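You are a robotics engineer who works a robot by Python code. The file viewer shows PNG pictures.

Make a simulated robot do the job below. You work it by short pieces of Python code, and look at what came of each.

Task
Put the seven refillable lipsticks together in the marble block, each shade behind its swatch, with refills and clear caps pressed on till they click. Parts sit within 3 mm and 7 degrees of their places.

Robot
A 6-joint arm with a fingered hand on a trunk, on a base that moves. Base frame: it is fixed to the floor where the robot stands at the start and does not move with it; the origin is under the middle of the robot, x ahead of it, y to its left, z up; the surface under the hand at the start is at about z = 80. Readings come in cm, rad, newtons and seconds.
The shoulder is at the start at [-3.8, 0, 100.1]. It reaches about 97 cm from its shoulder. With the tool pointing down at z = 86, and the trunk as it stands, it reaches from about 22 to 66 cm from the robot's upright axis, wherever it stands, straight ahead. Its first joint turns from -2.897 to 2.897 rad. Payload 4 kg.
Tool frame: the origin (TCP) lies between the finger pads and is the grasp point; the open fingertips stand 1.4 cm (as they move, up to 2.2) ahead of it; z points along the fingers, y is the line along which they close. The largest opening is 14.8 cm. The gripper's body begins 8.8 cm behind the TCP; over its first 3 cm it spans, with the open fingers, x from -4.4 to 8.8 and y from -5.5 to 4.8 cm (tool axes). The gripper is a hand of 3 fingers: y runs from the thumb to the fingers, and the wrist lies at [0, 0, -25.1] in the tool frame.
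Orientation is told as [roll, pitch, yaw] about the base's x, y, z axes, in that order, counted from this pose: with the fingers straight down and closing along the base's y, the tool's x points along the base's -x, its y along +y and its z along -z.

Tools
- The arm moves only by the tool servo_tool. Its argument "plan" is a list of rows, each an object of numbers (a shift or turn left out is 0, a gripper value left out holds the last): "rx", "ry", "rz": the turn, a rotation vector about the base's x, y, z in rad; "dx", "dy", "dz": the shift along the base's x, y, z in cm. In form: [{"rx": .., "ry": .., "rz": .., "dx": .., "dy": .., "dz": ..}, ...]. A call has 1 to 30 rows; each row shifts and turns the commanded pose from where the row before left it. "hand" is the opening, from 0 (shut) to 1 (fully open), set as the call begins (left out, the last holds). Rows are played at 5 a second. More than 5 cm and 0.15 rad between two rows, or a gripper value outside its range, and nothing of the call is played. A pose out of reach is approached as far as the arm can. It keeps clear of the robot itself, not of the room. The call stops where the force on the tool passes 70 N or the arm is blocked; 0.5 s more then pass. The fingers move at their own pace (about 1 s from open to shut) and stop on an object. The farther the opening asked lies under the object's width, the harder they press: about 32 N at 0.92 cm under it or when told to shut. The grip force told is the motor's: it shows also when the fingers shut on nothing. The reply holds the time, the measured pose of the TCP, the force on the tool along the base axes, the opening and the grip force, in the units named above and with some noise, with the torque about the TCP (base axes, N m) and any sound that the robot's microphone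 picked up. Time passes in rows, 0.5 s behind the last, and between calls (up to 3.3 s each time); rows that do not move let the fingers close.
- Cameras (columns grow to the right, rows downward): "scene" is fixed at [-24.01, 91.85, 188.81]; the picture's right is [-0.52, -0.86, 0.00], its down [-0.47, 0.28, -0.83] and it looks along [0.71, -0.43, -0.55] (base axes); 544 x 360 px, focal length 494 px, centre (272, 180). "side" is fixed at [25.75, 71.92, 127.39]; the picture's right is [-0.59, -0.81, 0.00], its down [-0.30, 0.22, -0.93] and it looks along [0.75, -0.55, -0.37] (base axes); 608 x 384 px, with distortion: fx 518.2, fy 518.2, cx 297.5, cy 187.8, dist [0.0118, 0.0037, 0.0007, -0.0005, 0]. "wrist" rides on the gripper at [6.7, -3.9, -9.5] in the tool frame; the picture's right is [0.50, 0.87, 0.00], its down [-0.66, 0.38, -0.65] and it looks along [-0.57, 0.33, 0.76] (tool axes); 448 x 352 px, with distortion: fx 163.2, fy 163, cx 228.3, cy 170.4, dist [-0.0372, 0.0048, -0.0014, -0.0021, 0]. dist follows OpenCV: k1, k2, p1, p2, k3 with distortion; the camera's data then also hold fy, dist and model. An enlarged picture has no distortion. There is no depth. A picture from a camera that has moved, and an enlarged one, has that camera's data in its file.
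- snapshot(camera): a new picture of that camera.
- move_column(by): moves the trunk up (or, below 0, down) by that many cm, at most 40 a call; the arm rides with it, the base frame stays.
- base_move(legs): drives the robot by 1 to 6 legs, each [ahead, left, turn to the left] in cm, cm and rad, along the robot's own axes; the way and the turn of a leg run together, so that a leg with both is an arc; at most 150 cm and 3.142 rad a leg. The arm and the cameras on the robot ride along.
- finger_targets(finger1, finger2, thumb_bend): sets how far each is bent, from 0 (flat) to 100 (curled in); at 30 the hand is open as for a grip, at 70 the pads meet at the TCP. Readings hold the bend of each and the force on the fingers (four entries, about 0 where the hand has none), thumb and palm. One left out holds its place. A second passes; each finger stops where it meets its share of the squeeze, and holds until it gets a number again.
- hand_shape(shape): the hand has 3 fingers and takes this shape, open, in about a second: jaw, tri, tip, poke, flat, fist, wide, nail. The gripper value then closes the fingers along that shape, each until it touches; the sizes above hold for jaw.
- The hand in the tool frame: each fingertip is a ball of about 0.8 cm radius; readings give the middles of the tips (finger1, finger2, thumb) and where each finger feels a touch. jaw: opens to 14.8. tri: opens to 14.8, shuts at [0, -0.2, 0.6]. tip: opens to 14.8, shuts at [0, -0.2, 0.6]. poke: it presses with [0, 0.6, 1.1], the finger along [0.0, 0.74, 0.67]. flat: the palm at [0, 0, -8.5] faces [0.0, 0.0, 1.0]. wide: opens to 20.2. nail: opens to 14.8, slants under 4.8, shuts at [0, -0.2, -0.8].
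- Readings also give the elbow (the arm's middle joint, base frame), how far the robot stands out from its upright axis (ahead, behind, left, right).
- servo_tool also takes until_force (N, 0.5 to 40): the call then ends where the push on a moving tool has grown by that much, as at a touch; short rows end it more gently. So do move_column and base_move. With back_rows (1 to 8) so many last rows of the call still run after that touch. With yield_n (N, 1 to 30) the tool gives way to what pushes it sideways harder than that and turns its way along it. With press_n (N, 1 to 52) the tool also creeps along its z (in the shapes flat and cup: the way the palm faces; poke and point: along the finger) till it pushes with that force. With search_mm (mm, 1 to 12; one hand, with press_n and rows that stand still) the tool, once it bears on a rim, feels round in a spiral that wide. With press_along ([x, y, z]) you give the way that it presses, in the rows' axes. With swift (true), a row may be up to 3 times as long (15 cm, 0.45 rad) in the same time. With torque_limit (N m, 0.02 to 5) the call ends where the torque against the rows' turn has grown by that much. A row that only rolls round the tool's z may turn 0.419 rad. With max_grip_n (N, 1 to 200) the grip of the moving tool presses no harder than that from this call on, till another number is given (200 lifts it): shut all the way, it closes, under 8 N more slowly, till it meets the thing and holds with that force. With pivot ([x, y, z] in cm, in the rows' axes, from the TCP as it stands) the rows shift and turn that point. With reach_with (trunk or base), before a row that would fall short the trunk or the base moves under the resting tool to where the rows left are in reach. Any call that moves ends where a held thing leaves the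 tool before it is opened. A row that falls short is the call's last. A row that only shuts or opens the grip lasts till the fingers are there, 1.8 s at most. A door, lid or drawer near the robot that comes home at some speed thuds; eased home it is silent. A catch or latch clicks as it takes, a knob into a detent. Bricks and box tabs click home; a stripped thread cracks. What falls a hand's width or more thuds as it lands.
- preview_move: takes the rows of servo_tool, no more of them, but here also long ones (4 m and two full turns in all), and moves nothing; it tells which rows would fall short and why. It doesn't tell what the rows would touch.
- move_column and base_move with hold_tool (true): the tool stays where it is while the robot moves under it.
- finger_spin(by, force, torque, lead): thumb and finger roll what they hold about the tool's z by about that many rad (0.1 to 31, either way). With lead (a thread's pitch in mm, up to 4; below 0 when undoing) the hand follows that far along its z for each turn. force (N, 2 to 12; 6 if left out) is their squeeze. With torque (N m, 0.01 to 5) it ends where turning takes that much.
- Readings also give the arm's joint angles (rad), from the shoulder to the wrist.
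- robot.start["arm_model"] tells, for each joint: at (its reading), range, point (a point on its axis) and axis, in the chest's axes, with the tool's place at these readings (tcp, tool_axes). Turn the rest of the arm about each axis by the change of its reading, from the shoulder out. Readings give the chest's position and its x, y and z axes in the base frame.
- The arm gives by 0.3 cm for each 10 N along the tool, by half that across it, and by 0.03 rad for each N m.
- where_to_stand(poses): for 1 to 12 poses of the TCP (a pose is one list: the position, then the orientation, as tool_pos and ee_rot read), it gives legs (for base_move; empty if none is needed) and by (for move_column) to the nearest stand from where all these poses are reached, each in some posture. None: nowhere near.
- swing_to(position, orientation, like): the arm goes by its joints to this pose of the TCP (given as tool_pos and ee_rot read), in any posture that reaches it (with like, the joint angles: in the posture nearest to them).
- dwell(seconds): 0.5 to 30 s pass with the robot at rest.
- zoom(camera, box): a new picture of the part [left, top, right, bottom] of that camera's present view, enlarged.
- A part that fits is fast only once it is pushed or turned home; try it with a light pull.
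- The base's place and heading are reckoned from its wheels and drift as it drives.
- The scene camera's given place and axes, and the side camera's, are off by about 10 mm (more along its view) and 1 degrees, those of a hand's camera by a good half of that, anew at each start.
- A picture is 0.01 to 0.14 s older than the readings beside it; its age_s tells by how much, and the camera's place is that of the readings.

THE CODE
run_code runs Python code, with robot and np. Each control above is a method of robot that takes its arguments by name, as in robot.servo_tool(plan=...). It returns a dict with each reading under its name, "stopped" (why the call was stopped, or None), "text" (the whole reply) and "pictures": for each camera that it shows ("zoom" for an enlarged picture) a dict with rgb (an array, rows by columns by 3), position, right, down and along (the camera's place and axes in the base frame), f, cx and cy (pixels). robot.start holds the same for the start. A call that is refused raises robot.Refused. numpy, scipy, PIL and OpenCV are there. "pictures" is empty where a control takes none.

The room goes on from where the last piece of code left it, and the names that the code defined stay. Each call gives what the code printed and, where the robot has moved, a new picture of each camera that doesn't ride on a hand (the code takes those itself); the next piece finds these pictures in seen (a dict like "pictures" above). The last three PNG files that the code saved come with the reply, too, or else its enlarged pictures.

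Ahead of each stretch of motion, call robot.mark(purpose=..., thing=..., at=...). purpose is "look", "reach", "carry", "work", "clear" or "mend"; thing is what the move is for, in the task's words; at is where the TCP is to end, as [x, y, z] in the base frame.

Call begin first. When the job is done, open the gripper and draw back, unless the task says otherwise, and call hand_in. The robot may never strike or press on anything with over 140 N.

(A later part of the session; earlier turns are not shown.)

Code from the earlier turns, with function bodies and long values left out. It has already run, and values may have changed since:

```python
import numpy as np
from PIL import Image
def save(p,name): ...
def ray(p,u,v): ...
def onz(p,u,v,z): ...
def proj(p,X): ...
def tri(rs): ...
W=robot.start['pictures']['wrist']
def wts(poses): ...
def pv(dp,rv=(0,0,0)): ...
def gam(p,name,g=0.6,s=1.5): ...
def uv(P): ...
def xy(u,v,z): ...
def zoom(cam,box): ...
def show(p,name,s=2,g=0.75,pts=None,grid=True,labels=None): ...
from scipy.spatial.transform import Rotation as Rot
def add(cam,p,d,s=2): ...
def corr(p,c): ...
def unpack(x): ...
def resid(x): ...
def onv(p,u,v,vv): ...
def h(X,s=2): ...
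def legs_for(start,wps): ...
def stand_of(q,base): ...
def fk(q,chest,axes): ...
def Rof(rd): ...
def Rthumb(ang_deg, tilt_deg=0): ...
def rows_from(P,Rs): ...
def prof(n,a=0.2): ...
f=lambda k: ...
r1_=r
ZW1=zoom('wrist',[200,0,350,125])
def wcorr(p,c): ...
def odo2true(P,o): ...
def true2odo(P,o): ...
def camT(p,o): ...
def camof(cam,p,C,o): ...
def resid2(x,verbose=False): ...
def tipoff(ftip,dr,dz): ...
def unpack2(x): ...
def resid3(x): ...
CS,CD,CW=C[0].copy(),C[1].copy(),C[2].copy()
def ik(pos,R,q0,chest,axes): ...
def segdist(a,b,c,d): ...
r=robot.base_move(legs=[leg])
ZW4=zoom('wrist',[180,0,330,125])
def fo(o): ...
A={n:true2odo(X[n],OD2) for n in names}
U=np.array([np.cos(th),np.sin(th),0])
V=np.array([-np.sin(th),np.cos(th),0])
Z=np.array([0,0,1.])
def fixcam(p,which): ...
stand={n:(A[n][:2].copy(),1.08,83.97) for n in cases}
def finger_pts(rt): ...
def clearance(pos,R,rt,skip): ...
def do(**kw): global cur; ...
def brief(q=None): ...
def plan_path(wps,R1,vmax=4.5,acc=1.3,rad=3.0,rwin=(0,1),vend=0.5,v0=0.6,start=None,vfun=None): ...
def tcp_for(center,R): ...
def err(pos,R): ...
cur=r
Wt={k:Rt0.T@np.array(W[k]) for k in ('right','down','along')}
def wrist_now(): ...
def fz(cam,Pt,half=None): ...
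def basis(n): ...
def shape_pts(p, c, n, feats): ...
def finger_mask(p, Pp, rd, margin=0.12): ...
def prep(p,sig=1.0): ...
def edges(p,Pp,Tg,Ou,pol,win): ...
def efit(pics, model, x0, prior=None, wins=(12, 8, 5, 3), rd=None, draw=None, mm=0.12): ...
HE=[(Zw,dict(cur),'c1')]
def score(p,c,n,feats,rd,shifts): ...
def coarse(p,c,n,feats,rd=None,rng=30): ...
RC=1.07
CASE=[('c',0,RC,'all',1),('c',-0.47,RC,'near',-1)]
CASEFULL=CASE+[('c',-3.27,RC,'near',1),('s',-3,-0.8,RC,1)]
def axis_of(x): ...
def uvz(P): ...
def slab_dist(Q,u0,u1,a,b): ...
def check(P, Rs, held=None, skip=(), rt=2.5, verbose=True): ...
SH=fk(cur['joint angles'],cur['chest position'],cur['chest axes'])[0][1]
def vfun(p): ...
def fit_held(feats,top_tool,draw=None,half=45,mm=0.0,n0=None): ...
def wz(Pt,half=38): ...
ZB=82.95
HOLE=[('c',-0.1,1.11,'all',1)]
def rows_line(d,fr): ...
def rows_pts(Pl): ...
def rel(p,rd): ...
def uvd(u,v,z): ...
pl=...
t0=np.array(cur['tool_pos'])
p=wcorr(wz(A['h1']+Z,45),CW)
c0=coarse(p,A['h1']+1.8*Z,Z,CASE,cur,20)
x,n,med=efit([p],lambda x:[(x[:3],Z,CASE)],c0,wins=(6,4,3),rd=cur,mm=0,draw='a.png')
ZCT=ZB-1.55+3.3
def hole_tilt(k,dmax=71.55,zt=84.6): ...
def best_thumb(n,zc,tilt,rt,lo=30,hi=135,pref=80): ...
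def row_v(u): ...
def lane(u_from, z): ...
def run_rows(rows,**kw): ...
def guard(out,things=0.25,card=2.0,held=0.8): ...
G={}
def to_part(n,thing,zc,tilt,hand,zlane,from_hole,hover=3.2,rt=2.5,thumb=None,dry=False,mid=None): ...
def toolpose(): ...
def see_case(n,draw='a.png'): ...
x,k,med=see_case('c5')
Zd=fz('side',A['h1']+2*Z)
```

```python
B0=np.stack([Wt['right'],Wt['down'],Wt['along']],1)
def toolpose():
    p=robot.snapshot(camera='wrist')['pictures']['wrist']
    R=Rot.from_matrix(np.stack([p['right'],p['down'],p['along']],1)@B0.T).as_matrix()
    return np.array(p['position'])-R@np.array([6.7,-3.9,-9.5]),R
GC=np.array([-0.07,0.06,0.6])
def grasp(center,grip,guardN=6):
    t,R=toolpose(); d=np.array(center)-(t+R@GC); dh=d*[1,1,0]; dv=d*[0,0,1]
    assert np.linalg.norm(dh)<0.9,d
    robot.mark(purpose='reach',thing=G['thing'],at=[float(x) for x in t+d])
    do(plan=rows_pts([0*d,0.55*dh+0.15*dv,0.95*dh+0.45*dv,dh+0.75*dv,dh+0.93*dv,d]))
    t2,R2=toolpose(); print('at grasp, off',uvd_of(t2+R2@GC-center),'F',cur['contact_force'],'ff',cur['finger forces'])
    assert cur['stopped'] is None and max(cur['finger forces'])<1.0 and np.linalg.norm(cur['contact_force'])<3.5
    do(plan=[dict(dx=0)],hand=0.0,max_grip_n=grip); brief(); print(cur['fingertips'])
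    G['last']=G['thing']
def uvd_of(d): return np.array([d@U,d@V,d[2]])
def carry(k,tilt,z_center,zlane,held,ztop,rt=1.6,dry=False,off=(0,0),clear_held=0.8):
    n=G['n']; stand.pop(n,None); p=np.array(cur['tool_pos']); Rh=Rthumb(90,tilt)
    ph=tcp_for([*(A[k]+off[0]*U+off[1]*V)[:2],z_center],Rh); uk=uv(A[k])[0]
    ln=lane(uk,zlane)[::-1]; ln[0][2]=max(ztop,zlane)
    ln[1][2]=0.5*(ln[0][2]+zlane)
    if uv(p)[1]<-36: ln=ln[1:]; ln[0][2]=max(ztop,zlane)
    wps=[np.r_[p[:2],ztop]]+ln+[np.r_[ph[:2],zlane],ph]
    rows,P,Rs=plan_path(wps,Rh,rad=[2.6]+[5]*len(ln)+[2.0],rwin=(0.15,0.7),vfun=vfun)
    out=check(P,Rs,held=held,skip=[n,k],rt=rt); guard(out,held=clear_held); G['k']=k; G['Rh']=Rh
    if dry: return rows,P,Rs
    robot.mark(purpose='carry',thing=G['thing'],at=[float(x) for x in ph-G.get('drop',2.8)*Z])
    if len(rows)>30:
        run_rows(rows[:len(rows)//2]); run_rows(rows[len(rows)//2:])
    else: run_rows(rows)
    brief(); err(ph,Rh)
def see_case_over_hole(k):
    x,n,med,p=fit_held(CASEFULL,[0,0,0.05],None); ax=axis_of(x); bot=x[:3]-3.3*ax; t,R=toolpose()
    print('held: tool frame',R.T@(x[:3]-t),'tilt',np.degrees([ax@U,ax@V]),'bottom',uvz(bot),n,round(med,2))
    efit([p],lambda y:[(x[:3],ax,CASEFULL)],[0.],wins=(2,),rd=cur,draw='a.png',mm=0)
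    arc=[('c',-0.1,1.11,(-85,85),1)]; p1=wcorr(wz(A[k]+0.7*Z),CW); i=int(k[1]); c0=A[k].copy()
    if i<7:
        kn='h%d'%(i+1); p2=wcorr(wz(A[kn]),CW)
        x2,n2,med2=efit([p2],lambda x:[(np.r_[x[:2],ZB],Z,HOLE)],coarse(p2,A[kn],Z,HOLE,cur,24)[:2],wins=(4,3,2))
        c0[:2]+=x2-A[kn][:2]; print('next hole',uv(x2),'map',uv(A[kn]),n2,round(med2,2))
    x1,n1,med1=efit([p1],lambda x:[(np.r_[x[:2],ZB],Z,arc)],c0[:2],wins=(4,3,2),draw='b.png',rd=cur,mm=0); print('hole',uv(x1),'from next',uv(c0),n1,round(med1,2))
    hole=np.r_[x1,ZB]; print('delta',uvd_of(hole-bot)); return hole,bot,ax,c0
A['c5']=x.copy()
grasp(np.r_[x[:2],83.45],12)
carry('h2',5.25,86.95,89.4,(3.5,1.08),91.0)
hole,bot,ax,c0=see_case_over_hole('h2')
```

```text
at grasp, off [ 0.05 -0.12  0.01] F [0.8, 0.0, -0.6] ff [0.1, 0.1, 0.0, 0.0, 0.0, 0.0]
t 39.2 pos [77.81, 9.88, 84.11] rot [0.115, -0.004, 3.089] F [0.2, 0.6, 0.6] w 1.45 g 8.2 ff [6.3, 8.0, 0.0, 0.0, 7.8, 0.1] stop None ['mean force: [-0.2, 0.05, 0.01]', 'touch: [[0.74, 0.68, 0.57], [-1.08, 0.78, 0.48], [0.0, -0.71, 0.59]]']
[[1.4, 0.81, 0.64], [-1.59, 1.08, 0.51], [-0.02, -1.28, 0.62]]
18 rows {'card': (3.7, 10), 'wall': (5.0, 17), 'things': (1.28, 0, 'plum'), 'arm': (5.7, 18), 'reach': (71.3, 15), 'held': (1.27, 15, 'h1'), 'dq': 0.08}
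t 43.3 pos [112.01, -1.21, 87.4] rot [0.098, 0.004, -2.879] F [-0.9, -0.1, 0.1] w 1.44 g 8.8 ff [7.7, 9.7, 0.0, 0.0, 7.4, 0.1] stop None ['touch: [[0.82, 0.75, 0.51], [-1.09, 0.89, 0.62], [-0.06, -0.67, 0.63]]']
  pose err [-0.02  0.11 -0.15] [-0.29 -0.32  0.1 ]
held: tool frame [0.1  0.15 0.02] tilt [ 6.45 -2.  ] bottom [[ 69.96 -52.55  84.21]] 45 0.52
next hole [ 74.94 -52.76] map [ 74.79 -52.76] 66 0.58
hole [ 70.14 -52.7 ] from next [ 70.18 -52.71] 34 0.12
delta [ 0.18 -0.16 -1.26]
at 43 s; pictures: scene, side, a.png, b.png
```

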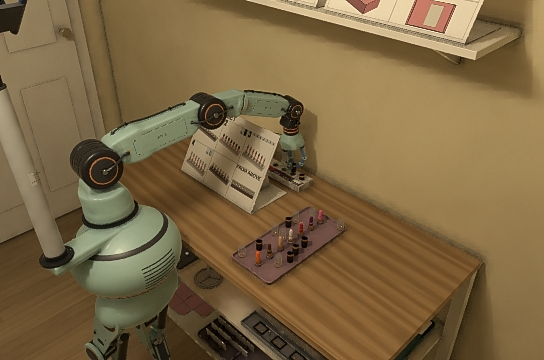

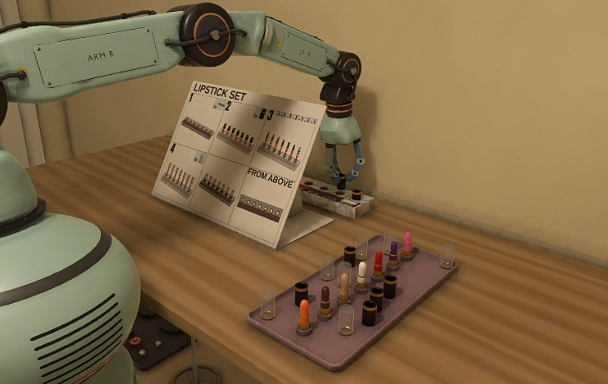

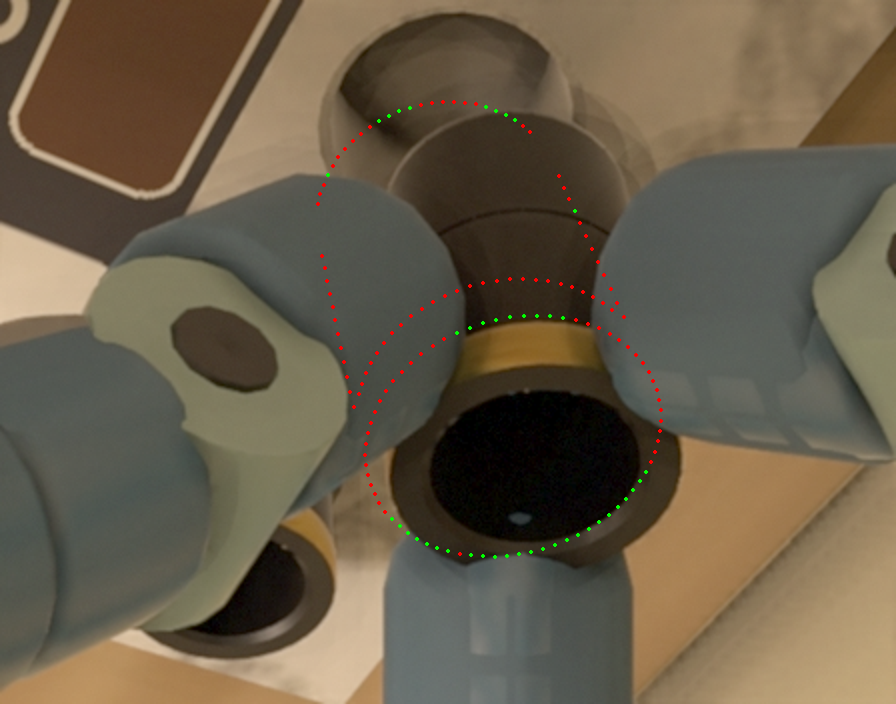

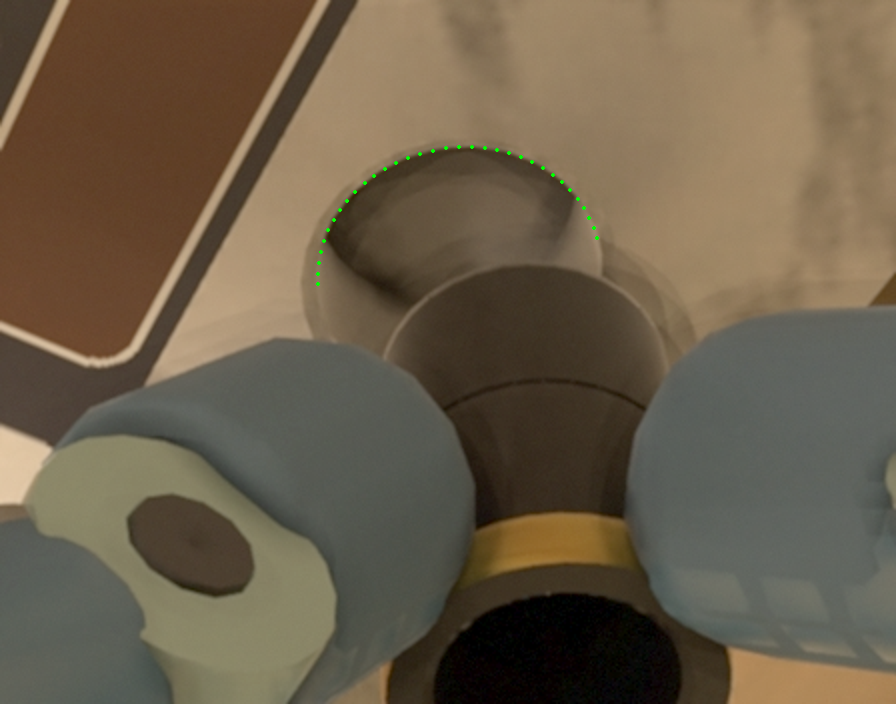

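```python
def circum(T):
    T=np.array(T); Am=2*(T[1:,:2]-T[0,:2]); b=(T[1:,:2]**2).sum(1)-(T[0,:2]**2).sum(); c=np.linalg.solve(Am,b); return c,np.linalg.norm(T[0,:2]-c)
def fit_held(feats,ztool,draw=None,half=45,mm=0.0,look=1.3,rng=10,prior=None):
    t,R=toolpose(); cc,_=circum(cur['fingertips']); c=t+R@np.array([cc[0]-0.03,cc[1]+0.1,ztool])
    p=wcorr(wz(c-look*Z,half),CW); best=None; na=-R[:,2]
    sh=np.array([(a,b) for a in np.arange(-rng,rng+1,2.) for b in np.arange(-rng,rng+1,2.)]); cand=[]
    for du in (-2.5,0,2.5):
        for dv in (-6,-3,0,2):
            n0=na+np.radians(du)*U+np.radians(dv)*V; n0/=n0[2]
            for dz in (-0.2,0,0.2):
                sc=score(p,c+dz*Z,n0,feats,cur,sh); j=np.argmax(sc); cand.append((sc[j],n0,dz,sh[j]))
    cand.sort(key=lambda k:-k[0])
    for sc,n0,dz,s in cand[:3]:
        u,v=proj(p,c+dz*Z)[0]+s; c0=onz(p,u,v,c[2]+dz)
        x,n,med=efit([p],lambda x:[(x[:3],axis_of(x),feats)],[*c0,n0[0],n0[1]],wins=(6,4,3),rd=cur,mm=mm,prior=prior)
        q=score(p,x[:3],axis_of(x),feats,cur,np.zeros((1,2)))[0]
        if best is None or q>best[0]: best=(q,x,n,med)
    q,x,n,med=best
    if draw: efit([p],lambda y:[(x[:3],axis_of(x),feats)],[0.],wins=(2,),rd=cur,draw=draw,mm=mm)
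    return x,n,med,p
def see_hole(k):
    arc=[('c',-0.1,1.11,(-80,80),1)]; p1=wcorr(wz(A[k]+0.7*Z),CW); i=int(k[1])
    c0=coarse(p1,A[k],Z,arc,cur,20)
    x1,n1,med1=efit([p1],lambda x:[(np.r_[x[:2],ZB],Z,arc)],c0[:2],wins=(4,3,2),draw='b.png',rd=cur,mm=0); print('hole',uv(x1),'map',uv(A[k]),n1,round(med1,2))
    if i<7:
        kn='h%d'%(i+1); p2=wcorr(wz(A[kn]),CW)
        x2,n2,med2=efit([p2],lambda x:[(np.r_[x[:2],ZB],Z,HOLE)],A[kn][:2]+x1-A[k][:2],wins=(6,4,3,2)); print('  from next',uv(A[k][:2]+x2-A[kn][:2]),n2,round(med2,2))
    return np.r_[x1,ZB],med1
def see_case_over_hole(k):
    x,n,med,p=fit_held(CASEFULL,0.05,'a.png'); ax=axis_of(x); bot=x[:3]-3.3*ax; t,R=toolpose()
    print('held: tool frame',R.T@(x[:3]-t),'tilt',np.degrees([ax@U,ax@V]),'bottom',uvz(bot),n,round(med,2))
    hole,m2=see_hole(k); print('delta',uvd_of(hole-bot)); return hole,bot,ax,max(med,m2)
hole,bot,ax,m=see_case_over_hole('h2')
Zd=fz('side',A['h2']+2*Z); show(Zd,'c.png',s=1.5)
```

```text
held: tool frame [-0.18  0.5   0.14] tilt [-1.55  2.07] bottom [[ 70.14 -53.15  84.1 ]] 70 0.19
hole [ 70.14 -52.7 ] map [ 70.03 -52.71] 32 0.1
  from next [ 70.18 -52.71] 66 0.6
delta [ 0.    0.44 -1.15]
at 43 s; pictures: a.png, b.png, c.png
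```

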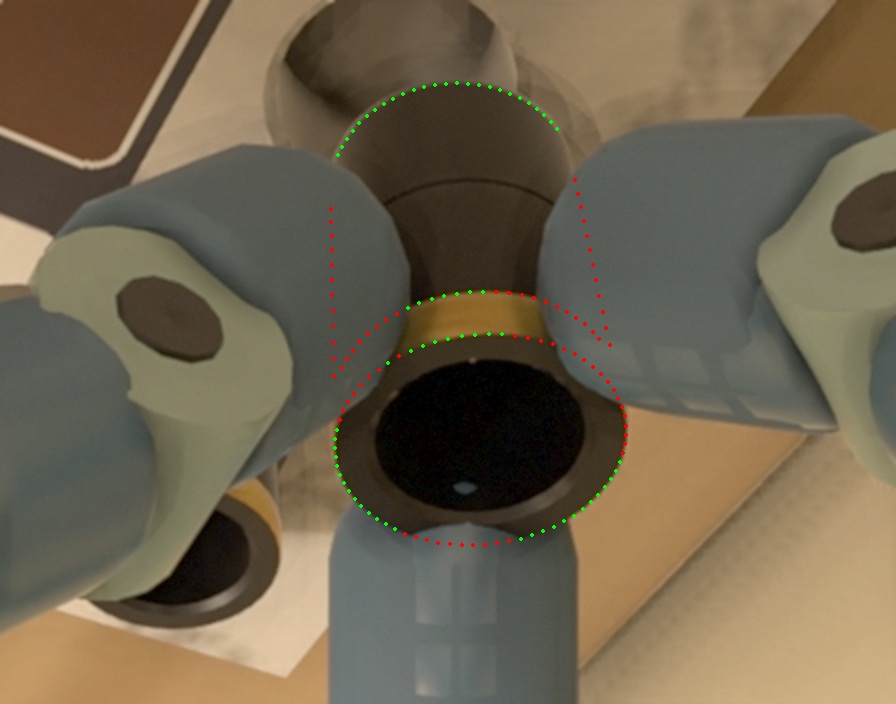

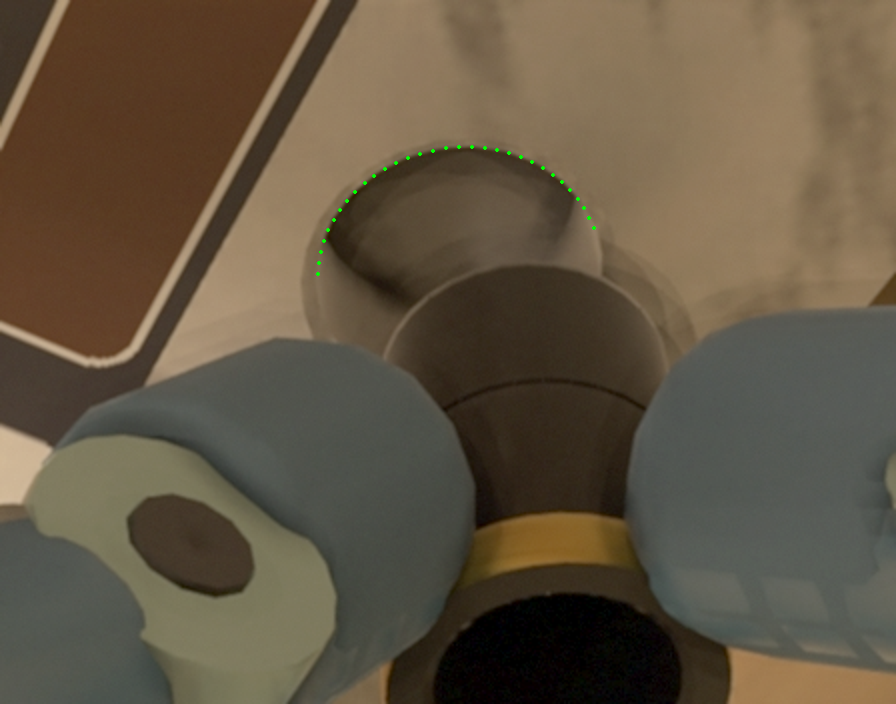

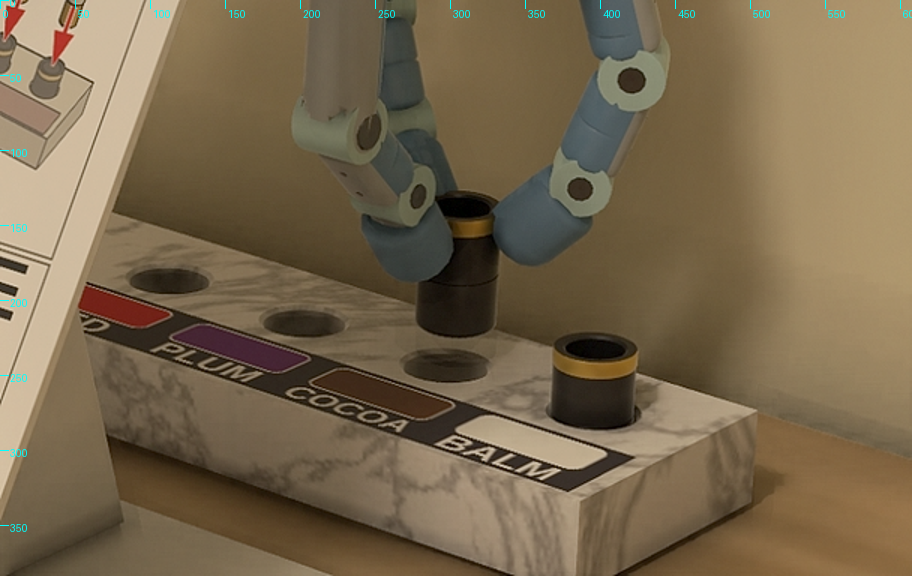

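```python
def insert_path(hole,bot,ax,depth,grip_h,extra=0.1,steps=None):
    d=hole-bot; dh=d*[1,1,0]; gap=-d[2]; st=-(ax*[1,1,0])*grip_h*0.7
    pl=[0*d,0.45*dh-0.2*gap*Z,0.85*dh-0.45*gap*Z,dh-0.7*gap*Z,dh-(gap-0.05)*Z]
    zs=steps if steps is not None else [0.25,0.6,0.95,depth-0.28,depth-0.06,depth+extra]
    for z in zs: pl.append(dh+st*min(1,max(0,(z-0.25))/(depth-0.25))-(gap+z)*Z)
    return pl
def seat_case(k,hole,bot,ax):
    pl=insert_path(hole,bot,ax,1.55,2.8)
    t0,_=toolpose(); robot.mark(purpose='carry',thing='lipstick case',at=[float(x) for x in t0+pl[-1]])
    do(plan=rows_pts(pl),until_force=8); brief(); t1,_=toolpose(); print('moved',uvd_of(t1-t0),'planned',uvd_of(pl[-1]))
    p=wcorr(wz(A[k]+Z,45),CW); c0=coarse(p,hole+1.75*Z,Z,CASE,cur,12)
    x,n,med=efit([p],lambda x:[(x[:3],Z,CASE)],c0,wins=(4,3,3),rd=cur,mm=0,draw='a.png'); print('seated top',uvz(x),n,round(med,2))
    stand[k]=(A[k][:2].copy(),1.08,ZCT); HM.setdefault(k,[]).append(hole)
    return cur['stopped'] is None and abs(x[2]-ZCT)<0.22 and abs((t1-t0-pl[-1])[2])<0.3
HM={}
ok=seat_case('h2',hole,bot,ax); print(ok)
if ok:
    to_part('c4','lipstick case',83.45,6,0.23,88.3,'h2',hover=3.6)
    x,k,med=see_case('c4','b.png')
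```

```text
t 45.8 pos [112.03, -0.87, 84.71] rot [0.101, 0.005, -2.879] F [0.3, -0.5, 3.0] w 1.46 g 8.8 ff [8.3, 10.4, 0.0, 0.0, 7.4, 0.1] stop None ['touch: [[0.91, 0.64, 0.48], [-1.13, 0.73, 0.56], [0.04, -0.74, 0.56]]']
moved [-0.07  0.51 -2.85] planned [ 0.06  0.37 -2.8 ]
seated top [[ 70.04 -52.52  84.61]] 38 0.15
True
c4 thumb 54 clear 0.9035187477140098
18 rows {'card': (3.3, 0), 'wall': (5.5, 0), 'things': (0.69, 0, 'h1'), 'arm': (3.4, 0), 'reach': (71.1, 4), 'held': (99, 0, None), 'dq': 0.12}
t 50.9 pos [76.06, 17.62, 87.58] rot [0.101, 0.001, 2.773] F [0.5, -0.2, -0.3] w 3.64 g 0.0 ff [0.0, 0.1, 0.0, 0.0, 0.0, 0.0] stop None []
  pose err [-0.01  0.26 -0.07] [ 0.18 -0.13 -0.06]
c4 seen [[ 40.09 -25.48  83.98]] map [[ 40.06 -25.38  84.  ]] 98 0.09
at 51 s; pictures: scene, side, a.png, b.png
```

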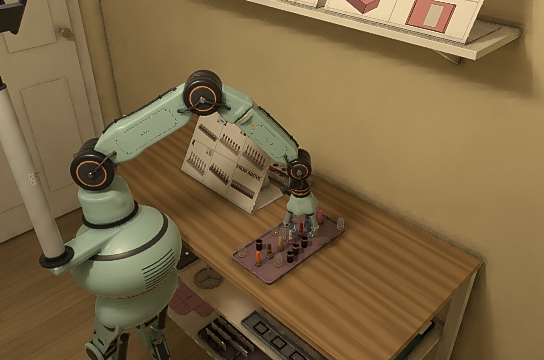

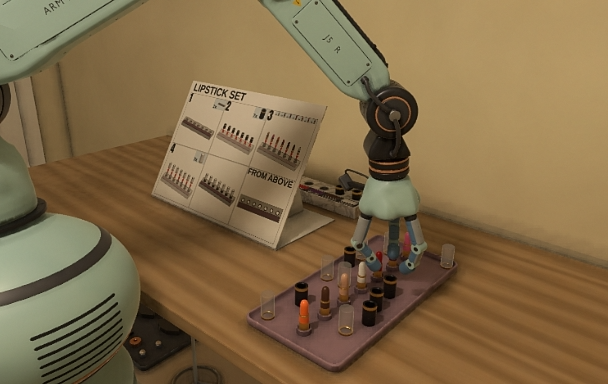

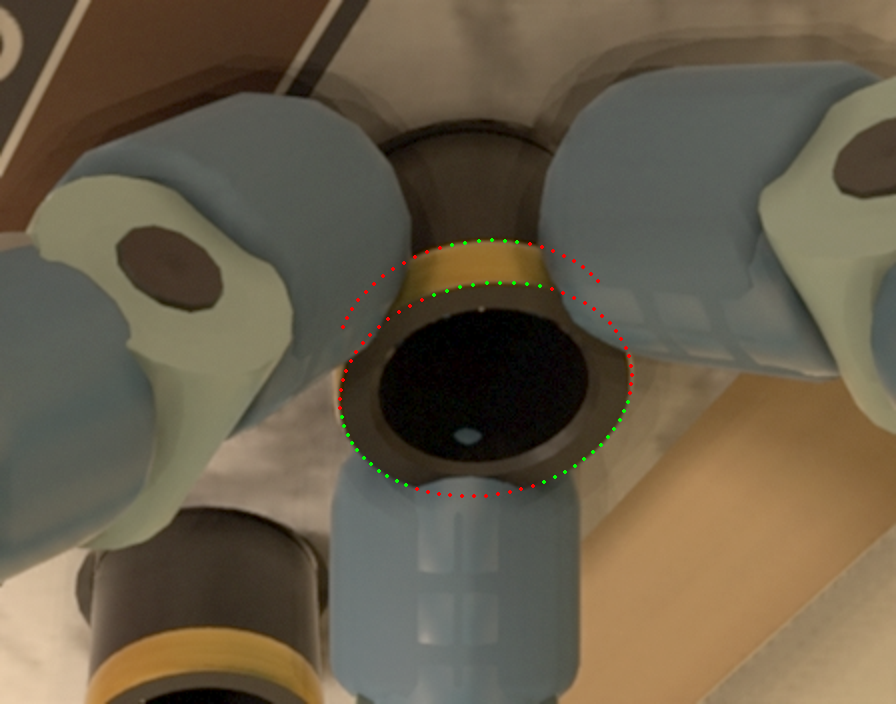

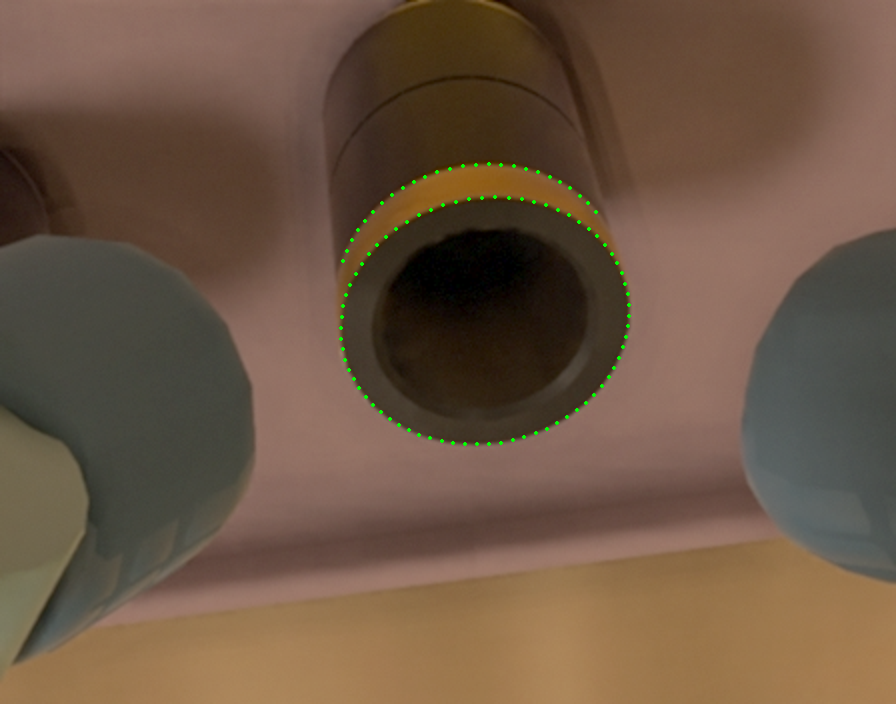

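```python
def case_cycle(x,k,nxt=None,nxt_tilt=6):
    A[G['n']]=x.copy(); grasp(np.r_[x[:2],83.45],12)
    assert 1.1<cur['grip_width']<2.3
    cc,_=circum(cur['fingertips'])
    carry(k,hole_tilt(k),86.95,89.5,(3.5,1.08),91.0,off=(-cc[0]+0.1,cc[1]+0.15))
    hole,bot,ax,m=see_case_over_hole(k)
    if m>0.3 or np.linalg.norm((hole-bot)[:2])>0.7 or not 0.8<(bot-hole)[2]<1.8 or np.degrees(np.arccos(ax[2]))>6:
        G['pending']=(hole,bot,ax); print('NOT SEATED: check'); return None
    Image.open('a.png').save('held.png')
    if not seat_case(k,hole,bot,ax): print('SEAT doubtful'); return None
    if nxt:
        to_part(nxt,'lipstick case',83.45,nxt_tilt,0.23,88.3,k,hover=3.6)
        x,kk,med=see_case(nxt,'b.png'); assert med<0.3; return x
x=case_cycle(x,'h3','c3',6)
```

```text
at grasp, off [ 0.01 -0.23  0.16] F [-0.4, -0.8, 0.3] ff [0.0, 0.0, 0.1, 0.1, 0.1, 0.1]
t 53.5 pos [76.24, 17.03, 84.12] rot [0.101, 0.001, 2.773] F [0.4, -0.2, -0.5] w 1.86 g 8.5 ff [4.0, 5.5, 0.0, 0.0, 5.0, 0.1] stop None ['mean force: [0.05, -0.09, 0.05]', 'touch: [[0.55, 0.56, 0.5], [-1.07, 0.43, 0.6], [-0.21, -1.27, 0.58]]']
[[1.16, 0.69, 0.41], [-1.53, 0.88, 0.6], [0.0, -1.72, 0.55]]
21 rows {'card': (3.9, 16), 'wall': (4.7, 21), 'things': (0.7, 0, 'balm'), 'arm': (5.8, 21), 'reach': (71.7, 15), 'held': (1.3, 18, 'h2'), 'dq': 0.12}
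t 58.2 pos [117.01, 0.02, 87.73] rot [0.071, -0.002, -2.883] F [-0.6, 0.2, -1.1] w 1.79 g 8.5 ff [5.1, 8.4, 0.0, 0.0, 7.2, 0.0] stop None ['touch: [[0.63, 0.56, 0.5], [-1.14, 0.6, 0.61], [-0.22, -1.2, 0.51]]']
  pose err [0.03 0.06 0.18] [-0.1   0.09 -0.12]
held: tool frame [-0.27  0.07  0.08] tilt [-0.42  0.64] bottom [[ 75.05 -52.7   84.23]] 70 0.13
hole [ 74.95 -52.82] map [ 74.79 -52.76] 32 0.18
  from next [ 74.94 -52.82] 59 0.28
delta [-0.1  -0.11 -1.28]
t 60.7 pos [116.92, -0.11, 84.76] rot [0.071, -0.002, -2.883] F [-0.2, 0.2, 1.6] w 1.91 g 9.7 ff [5.8, 9.6, 0.0, 0.0, 8.0, 0.0] stop None ['touch: [[0.69, 0.59, 0.5], [-1.04, 0.61, 0.43], [-0.22, -1.17, 0.52]]']
moved [-0.22 -0.19 -3.01] planned [-0.09 -0.14 -2.93]
seated top [[ 74.85 -52.89  84.6 ]] 42 0.1
c3 thumb 57 clear 1.192413205867866
21 rows {'card': (3.6, 6), 'wall': (4.7, 0), 'things': (1.04, 0, 'h2'), 'arm': (3.4, 0), 'reach': (71.8, 7), 'held': (99, 0, None), 'dq': 0.14}
t 66.4 pos [74.6, 21.82, 87.54] rot [0.101, 0.003, 2.83] F [-0.7, 0.0, 0.2] w 3.43 g 0.0 ff [0.0, 0.1, 0.1, 0.0, 0.0, 0.1] stop None []
  pose err [ 0.06  0.03 -0.11] [ 0.15 -0.23  0.21]
c3 seen [[ 39.8  -20.75  84.08]] map [[ 39.73 -20.7   83.99]] 98 0.08
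at 66 s; pictures: scene, side, held.png, a.png, b.png
```

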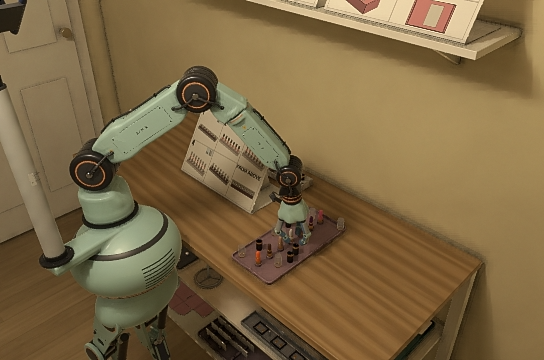

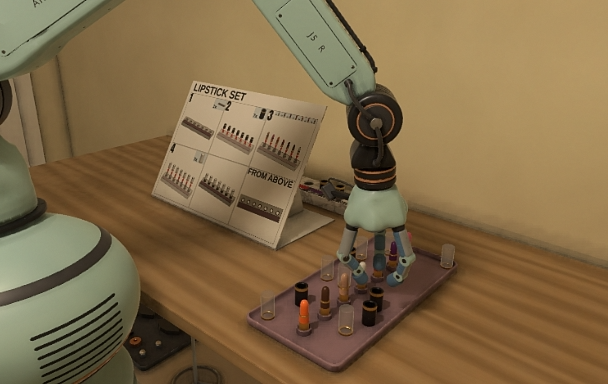

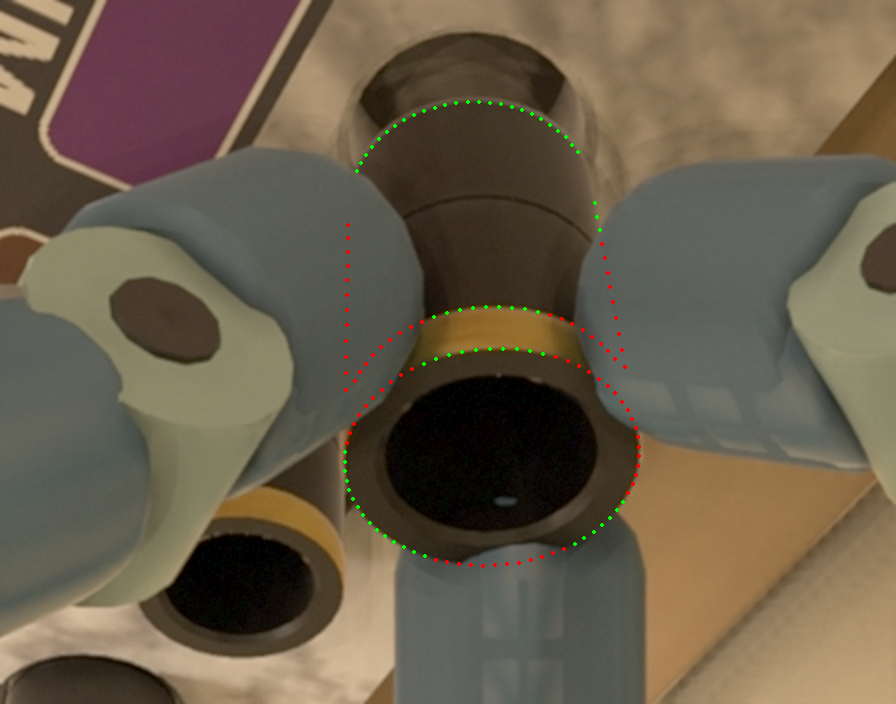

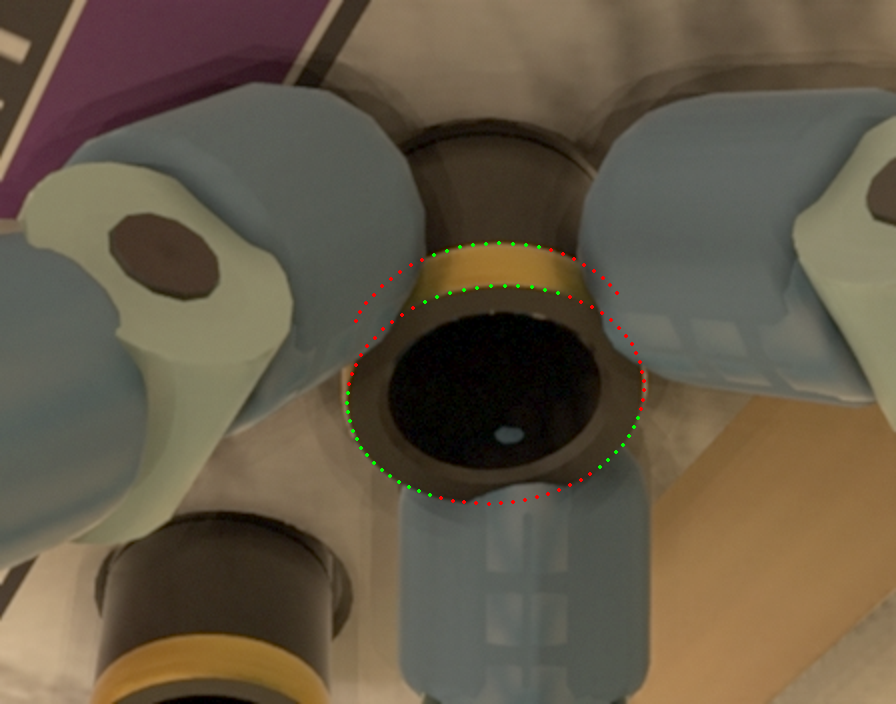

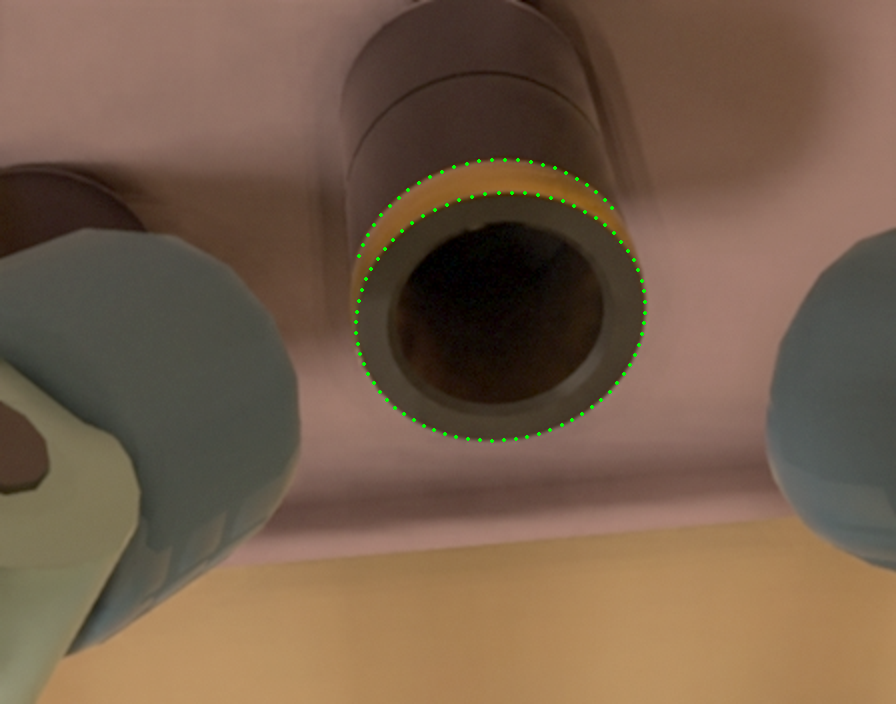

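```python
_see=see_case_over_hole
WIDE={}
def see_case_over_hole(k):
    WIDE[k]=zoom('wrist',[150,0,350,157]); return _see(k)
for k in ('h2','h3','h4','h5','h6','h7'): A[k]=A[k]+0.08*U
x=case_cycle(x,'h4','c2',6)
show(WIDE['h4'],'c.png',grid=False)
```

```text
at grasp, off [-0.06 -0.16 -0.25] F [0.4, 0.5, -1.3] ff [0.2, 0.0, 0.1, 0.1, 0.1, 0.0]
t 69.2 pos [74.74, 21.7, 83.81] rot [0.101, 0.003, 2.828] F [0.2, -0.1, -0.1] w 1.82 g 8.7 ff [7.0, 7.8, 0.1, 0.0, 7.3, 0.1] stop None ['mean force: [-0.23, 0.05, 0.01]', 'touch: [[0.9, 0.75, 0.49], [-1.01, 0.59, 0.47], [0.0, -0.91, 0.57]]']
[[1.35, 0.81, 0.45], [-1.47, 0.78, 0.41], [0.05, -1.53, 0.62]]
24 rows {'card': (3.9, 17), 'wall': (4.8, 23), 'things': (1.08, 0, 'nude'), 'arm': (5.9, 24), 'reach': (71.9, 16), 'held': (1.3, 21, 'h3'), 'dq': 0.14}
t 74.4 pos [121.45, 1.14, 87.63] rot [0.067, -0.002, -2.885] F [1.2, -0.4, 0.2] w 1.82 g 8.8 ff [7.8, 7.8, 0.0, 0.1, 6.6, 0.0] stop None ['touch: [[0.78, 0.79, 0.44], [-0.94, 0.59, 0.53], [0.19, -0.81, 0.56]]']
  pose err [ 0.02 -0.14  0.08] [-0.12  0.09 -0.24]
held: tool frame [ 0.    0.35 -0.17] tilt [-0.11  0.43] bottom [[ 79.8  -52.99  84.51]] 88 0.1
hole [ 79.76 -52.82] map [ 79.63 -52.81] 32 0.15
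  from next [ 79.77 -52.82] 65 0.24
delta [-0.03  0.17 -1.56]
t 76.9 pos [121.27, 1.3, 84.4] rot [0.069, -0.001, -2.883] F [-0.4, -1.5, 1.8] w 1.68 g 11.8 ff [9.9, 10.0, 0.0, 0.0, 7.8, 0.0] stop None ['touch: [[0.94, 0.68, 0.56], [-1.07, 0.67, 0.48], [0.09, -0.77, 0.54]]']
moved [-0.13  0.15 -3.18] planned [-0.03  0.16 -3.21]
seated top [[ 79.71 -52.81  84.73]] 65 0.39
c2 thumb 120 clear 1.2250248502246115
24 rows {'card': (3.6, 8), 'wall': (4.9, 0), 'things': (0.65, 0, 'h3'), 'arm': (3.3, 0), 'reach': (71.8, 9), 'held': (99, 0, None), 'dq': 0.15}
t 83.6 pos [72.44, 25.26, 87.53] rot [0.101, -0.004, -2.354] F [-0.8, -0.3, 0.8] w 3.52 g 0.0 ff [0.1, 0.0, 0.0, 0.1, 0.0, 0.0] stop None []
  pose err [ 0.14  0.08 -0.12] [-0.01  0.31  0.18]
c2 seen [[ 38.64 -16.84  83.91]] map [[ 38.51 -16.85  83.99]] 98 0.1
at 84 s; pictures: scene, side, a.png, b.png, c.png
```

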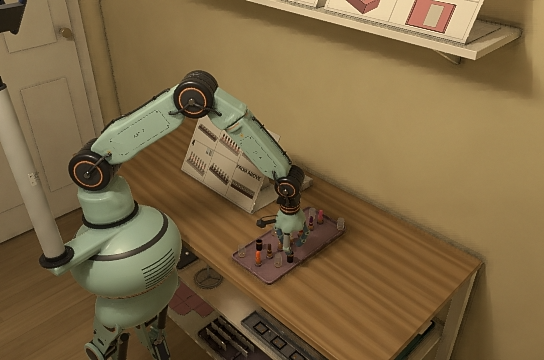

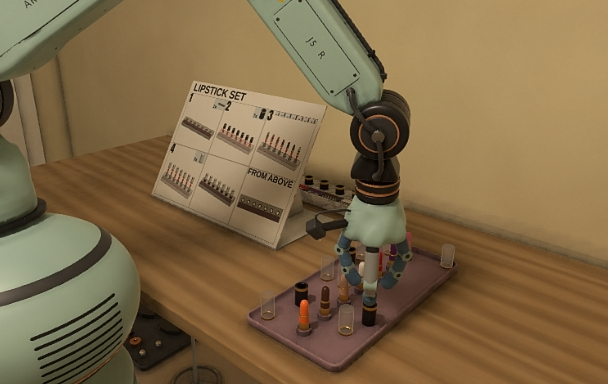

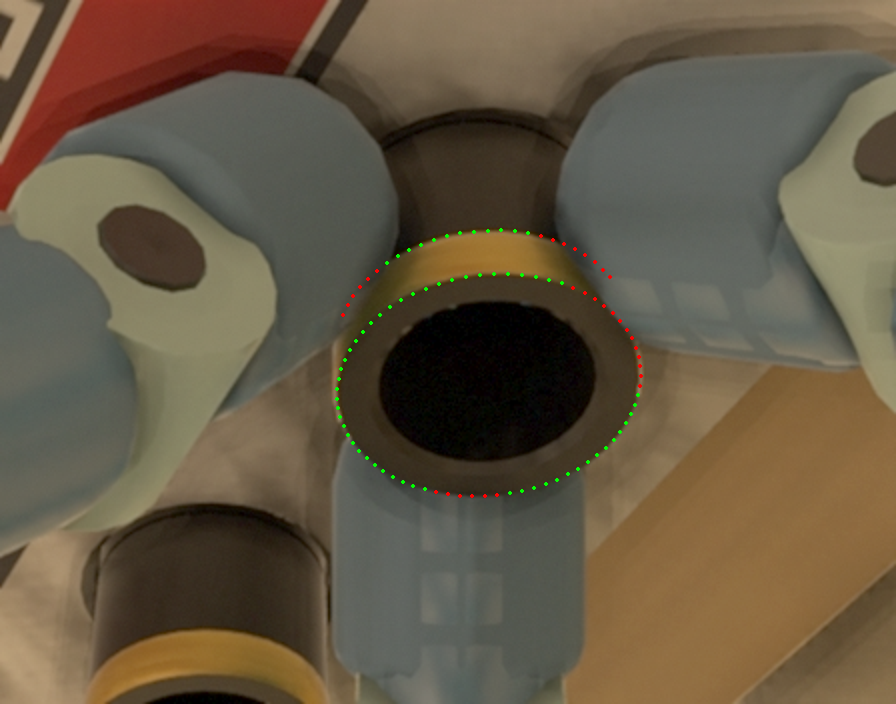

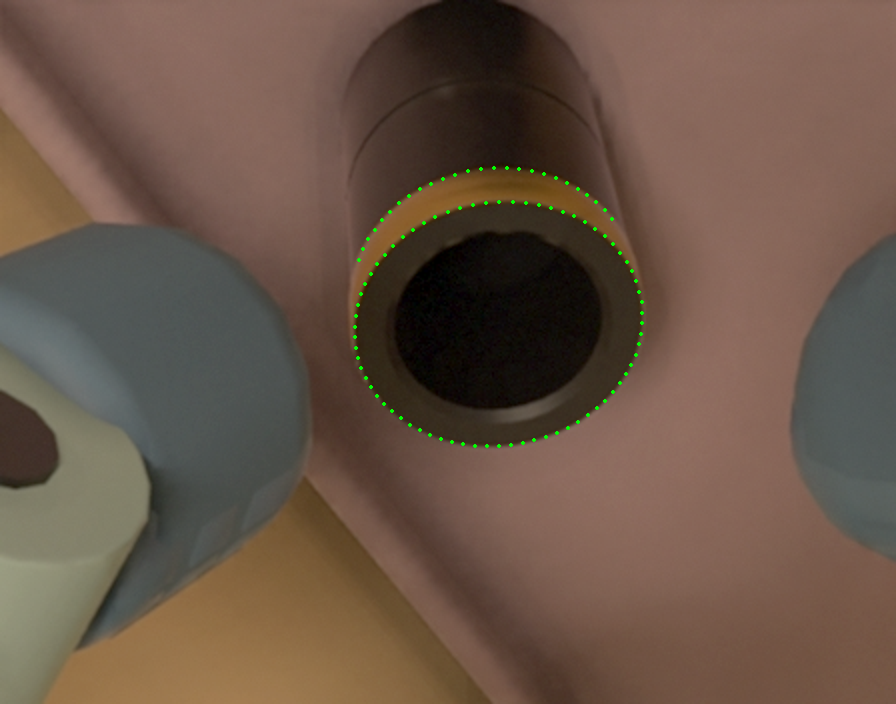

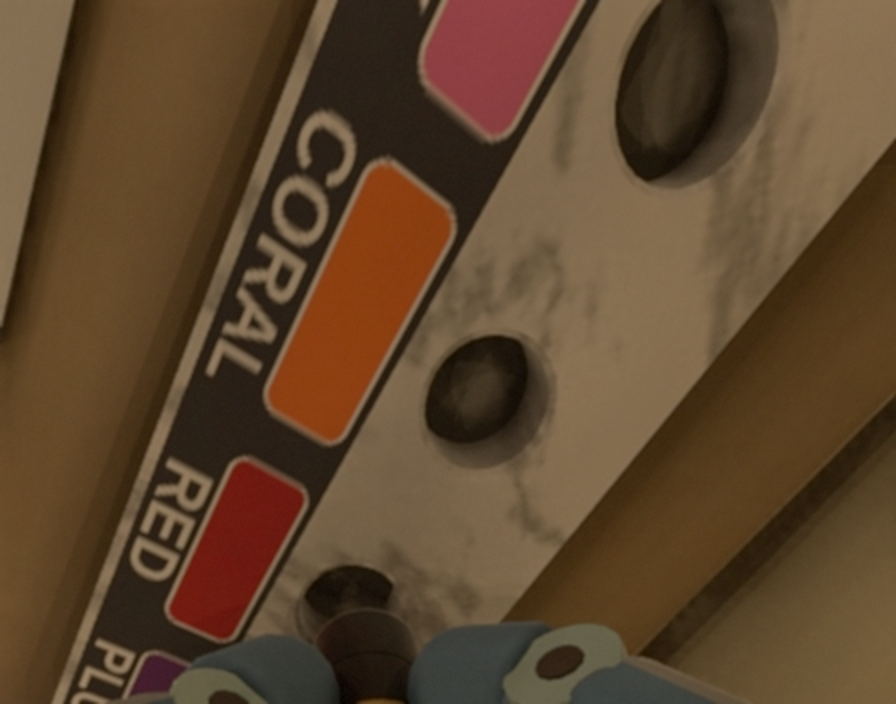

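```python
def vfun(p):
    d=np.hypot(*(p-SH)[:2]); return float(np.interp(d,[62,71],[4.6,3.2]))
def case_cycle(x,k,nxt=None,nxt_tilt=6):
    A[G['n']]=x.copy(); grasp(x-0.53*Z,12)
    assert 1.1<cur['grip_width']<2.3
    cc,_=circum(cur['fingertips'])
    carry(k,hole_tilt(k),86.95,89.5,(3.5,1.08),91.0,off=(-cc[0]+0.05,cc[1]+0.2))
    hole,bot,ax,m=see_case_over_hole(k)
    if m>0.3 or np.linalg.norm((hole-bot)[:2])>0.7 or not 0.8<(bot-hole)[2]<1.8 or np.degrees(np.arccos(ax[2]))>6:
        G['pending']=(hole,bot,ax); print('NOT SEATED: check'); return None
    if not seat_case(k,hole,bot,ax): print('SEAT doubtful'); return None
    if nxt:
        to_part(nxt,'lipstick case',83.45,nxt_tilt,0.23,88.4,k,hover=3.6)
        x,kk,med=see_case(nxt,'b.png'); assert med<0.3; return x
x=case_cycle(x,'h5','c6',7)
show(WIDE['h5'],'c.png',grid=False)
```

```text
at grasp, off [-0.04 -0.08  0.14] F [0.3, 0.9, -0.3] ff [0.0, 0.0, 0.0, 0.0, 0.0, 0.0]
t 86.3 pos [72.27, 25.18, 84.08] rot [0.101, -0.004, -2.354] F [-0.2, -0.2, 0.2] w 1.69 g 12.0 ff [11.2, 10.8, 0.0, 0.1, 10.8, 0.0] stop None ['mean force: [0.1, 0.03, -0.07]', 'touch: [[0.93, 0.52, 0.49], [-1.03, 0.52, 0.47], [0.03, -0.96, 0.66]]']
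[[1.38, 0.77, 0.51], [-1.46, 0.78, 0.54], [-0.02, -1.44, 0.56]]
24 rows {'card': (3.7, 12), 'wall': (5.0, 24), 'things': (1.32, 0, 'k2'), 'arm': (5.9, 24), 'reach': (71.7, 15), 'held': (1.3, 21, 'h4'), 'dq': 0.15}
t 89.8 pos [100.18, -1.55, 90.18] rot [0.074, -0.002, -2.852] F [-0.3, 0.1, -0.7] w 0.28 g 0.0 ff [0.0, 0.0, 0.1, 0.0, 0.1, 0.0] stop stopped in row 16: the held thing left the tool; the commanded pose is now the measured one ['heard: thud', 'stopped in row 16: the held thing left the tool; the commanded pose is now the measured one']
  pose err [-25.78  -4.11   2.63] [-0.02  0.11  1.65]
held: tool frame [-0.11  0.02 -0.34] tilt [18.19  5.89] bottom [[ 57.42 -49.92  87.34]] 8 0.31
hole [ 84.32 -52.72] map [ 84.39 -52.86] 0 99
  from next [ 84.32 -52.72] 0 99
delta [26.9  -2.8  -4.39]
NOT SEATED: check
at 90 s; pictures: scene, side, a.png, b.png, c.png
```

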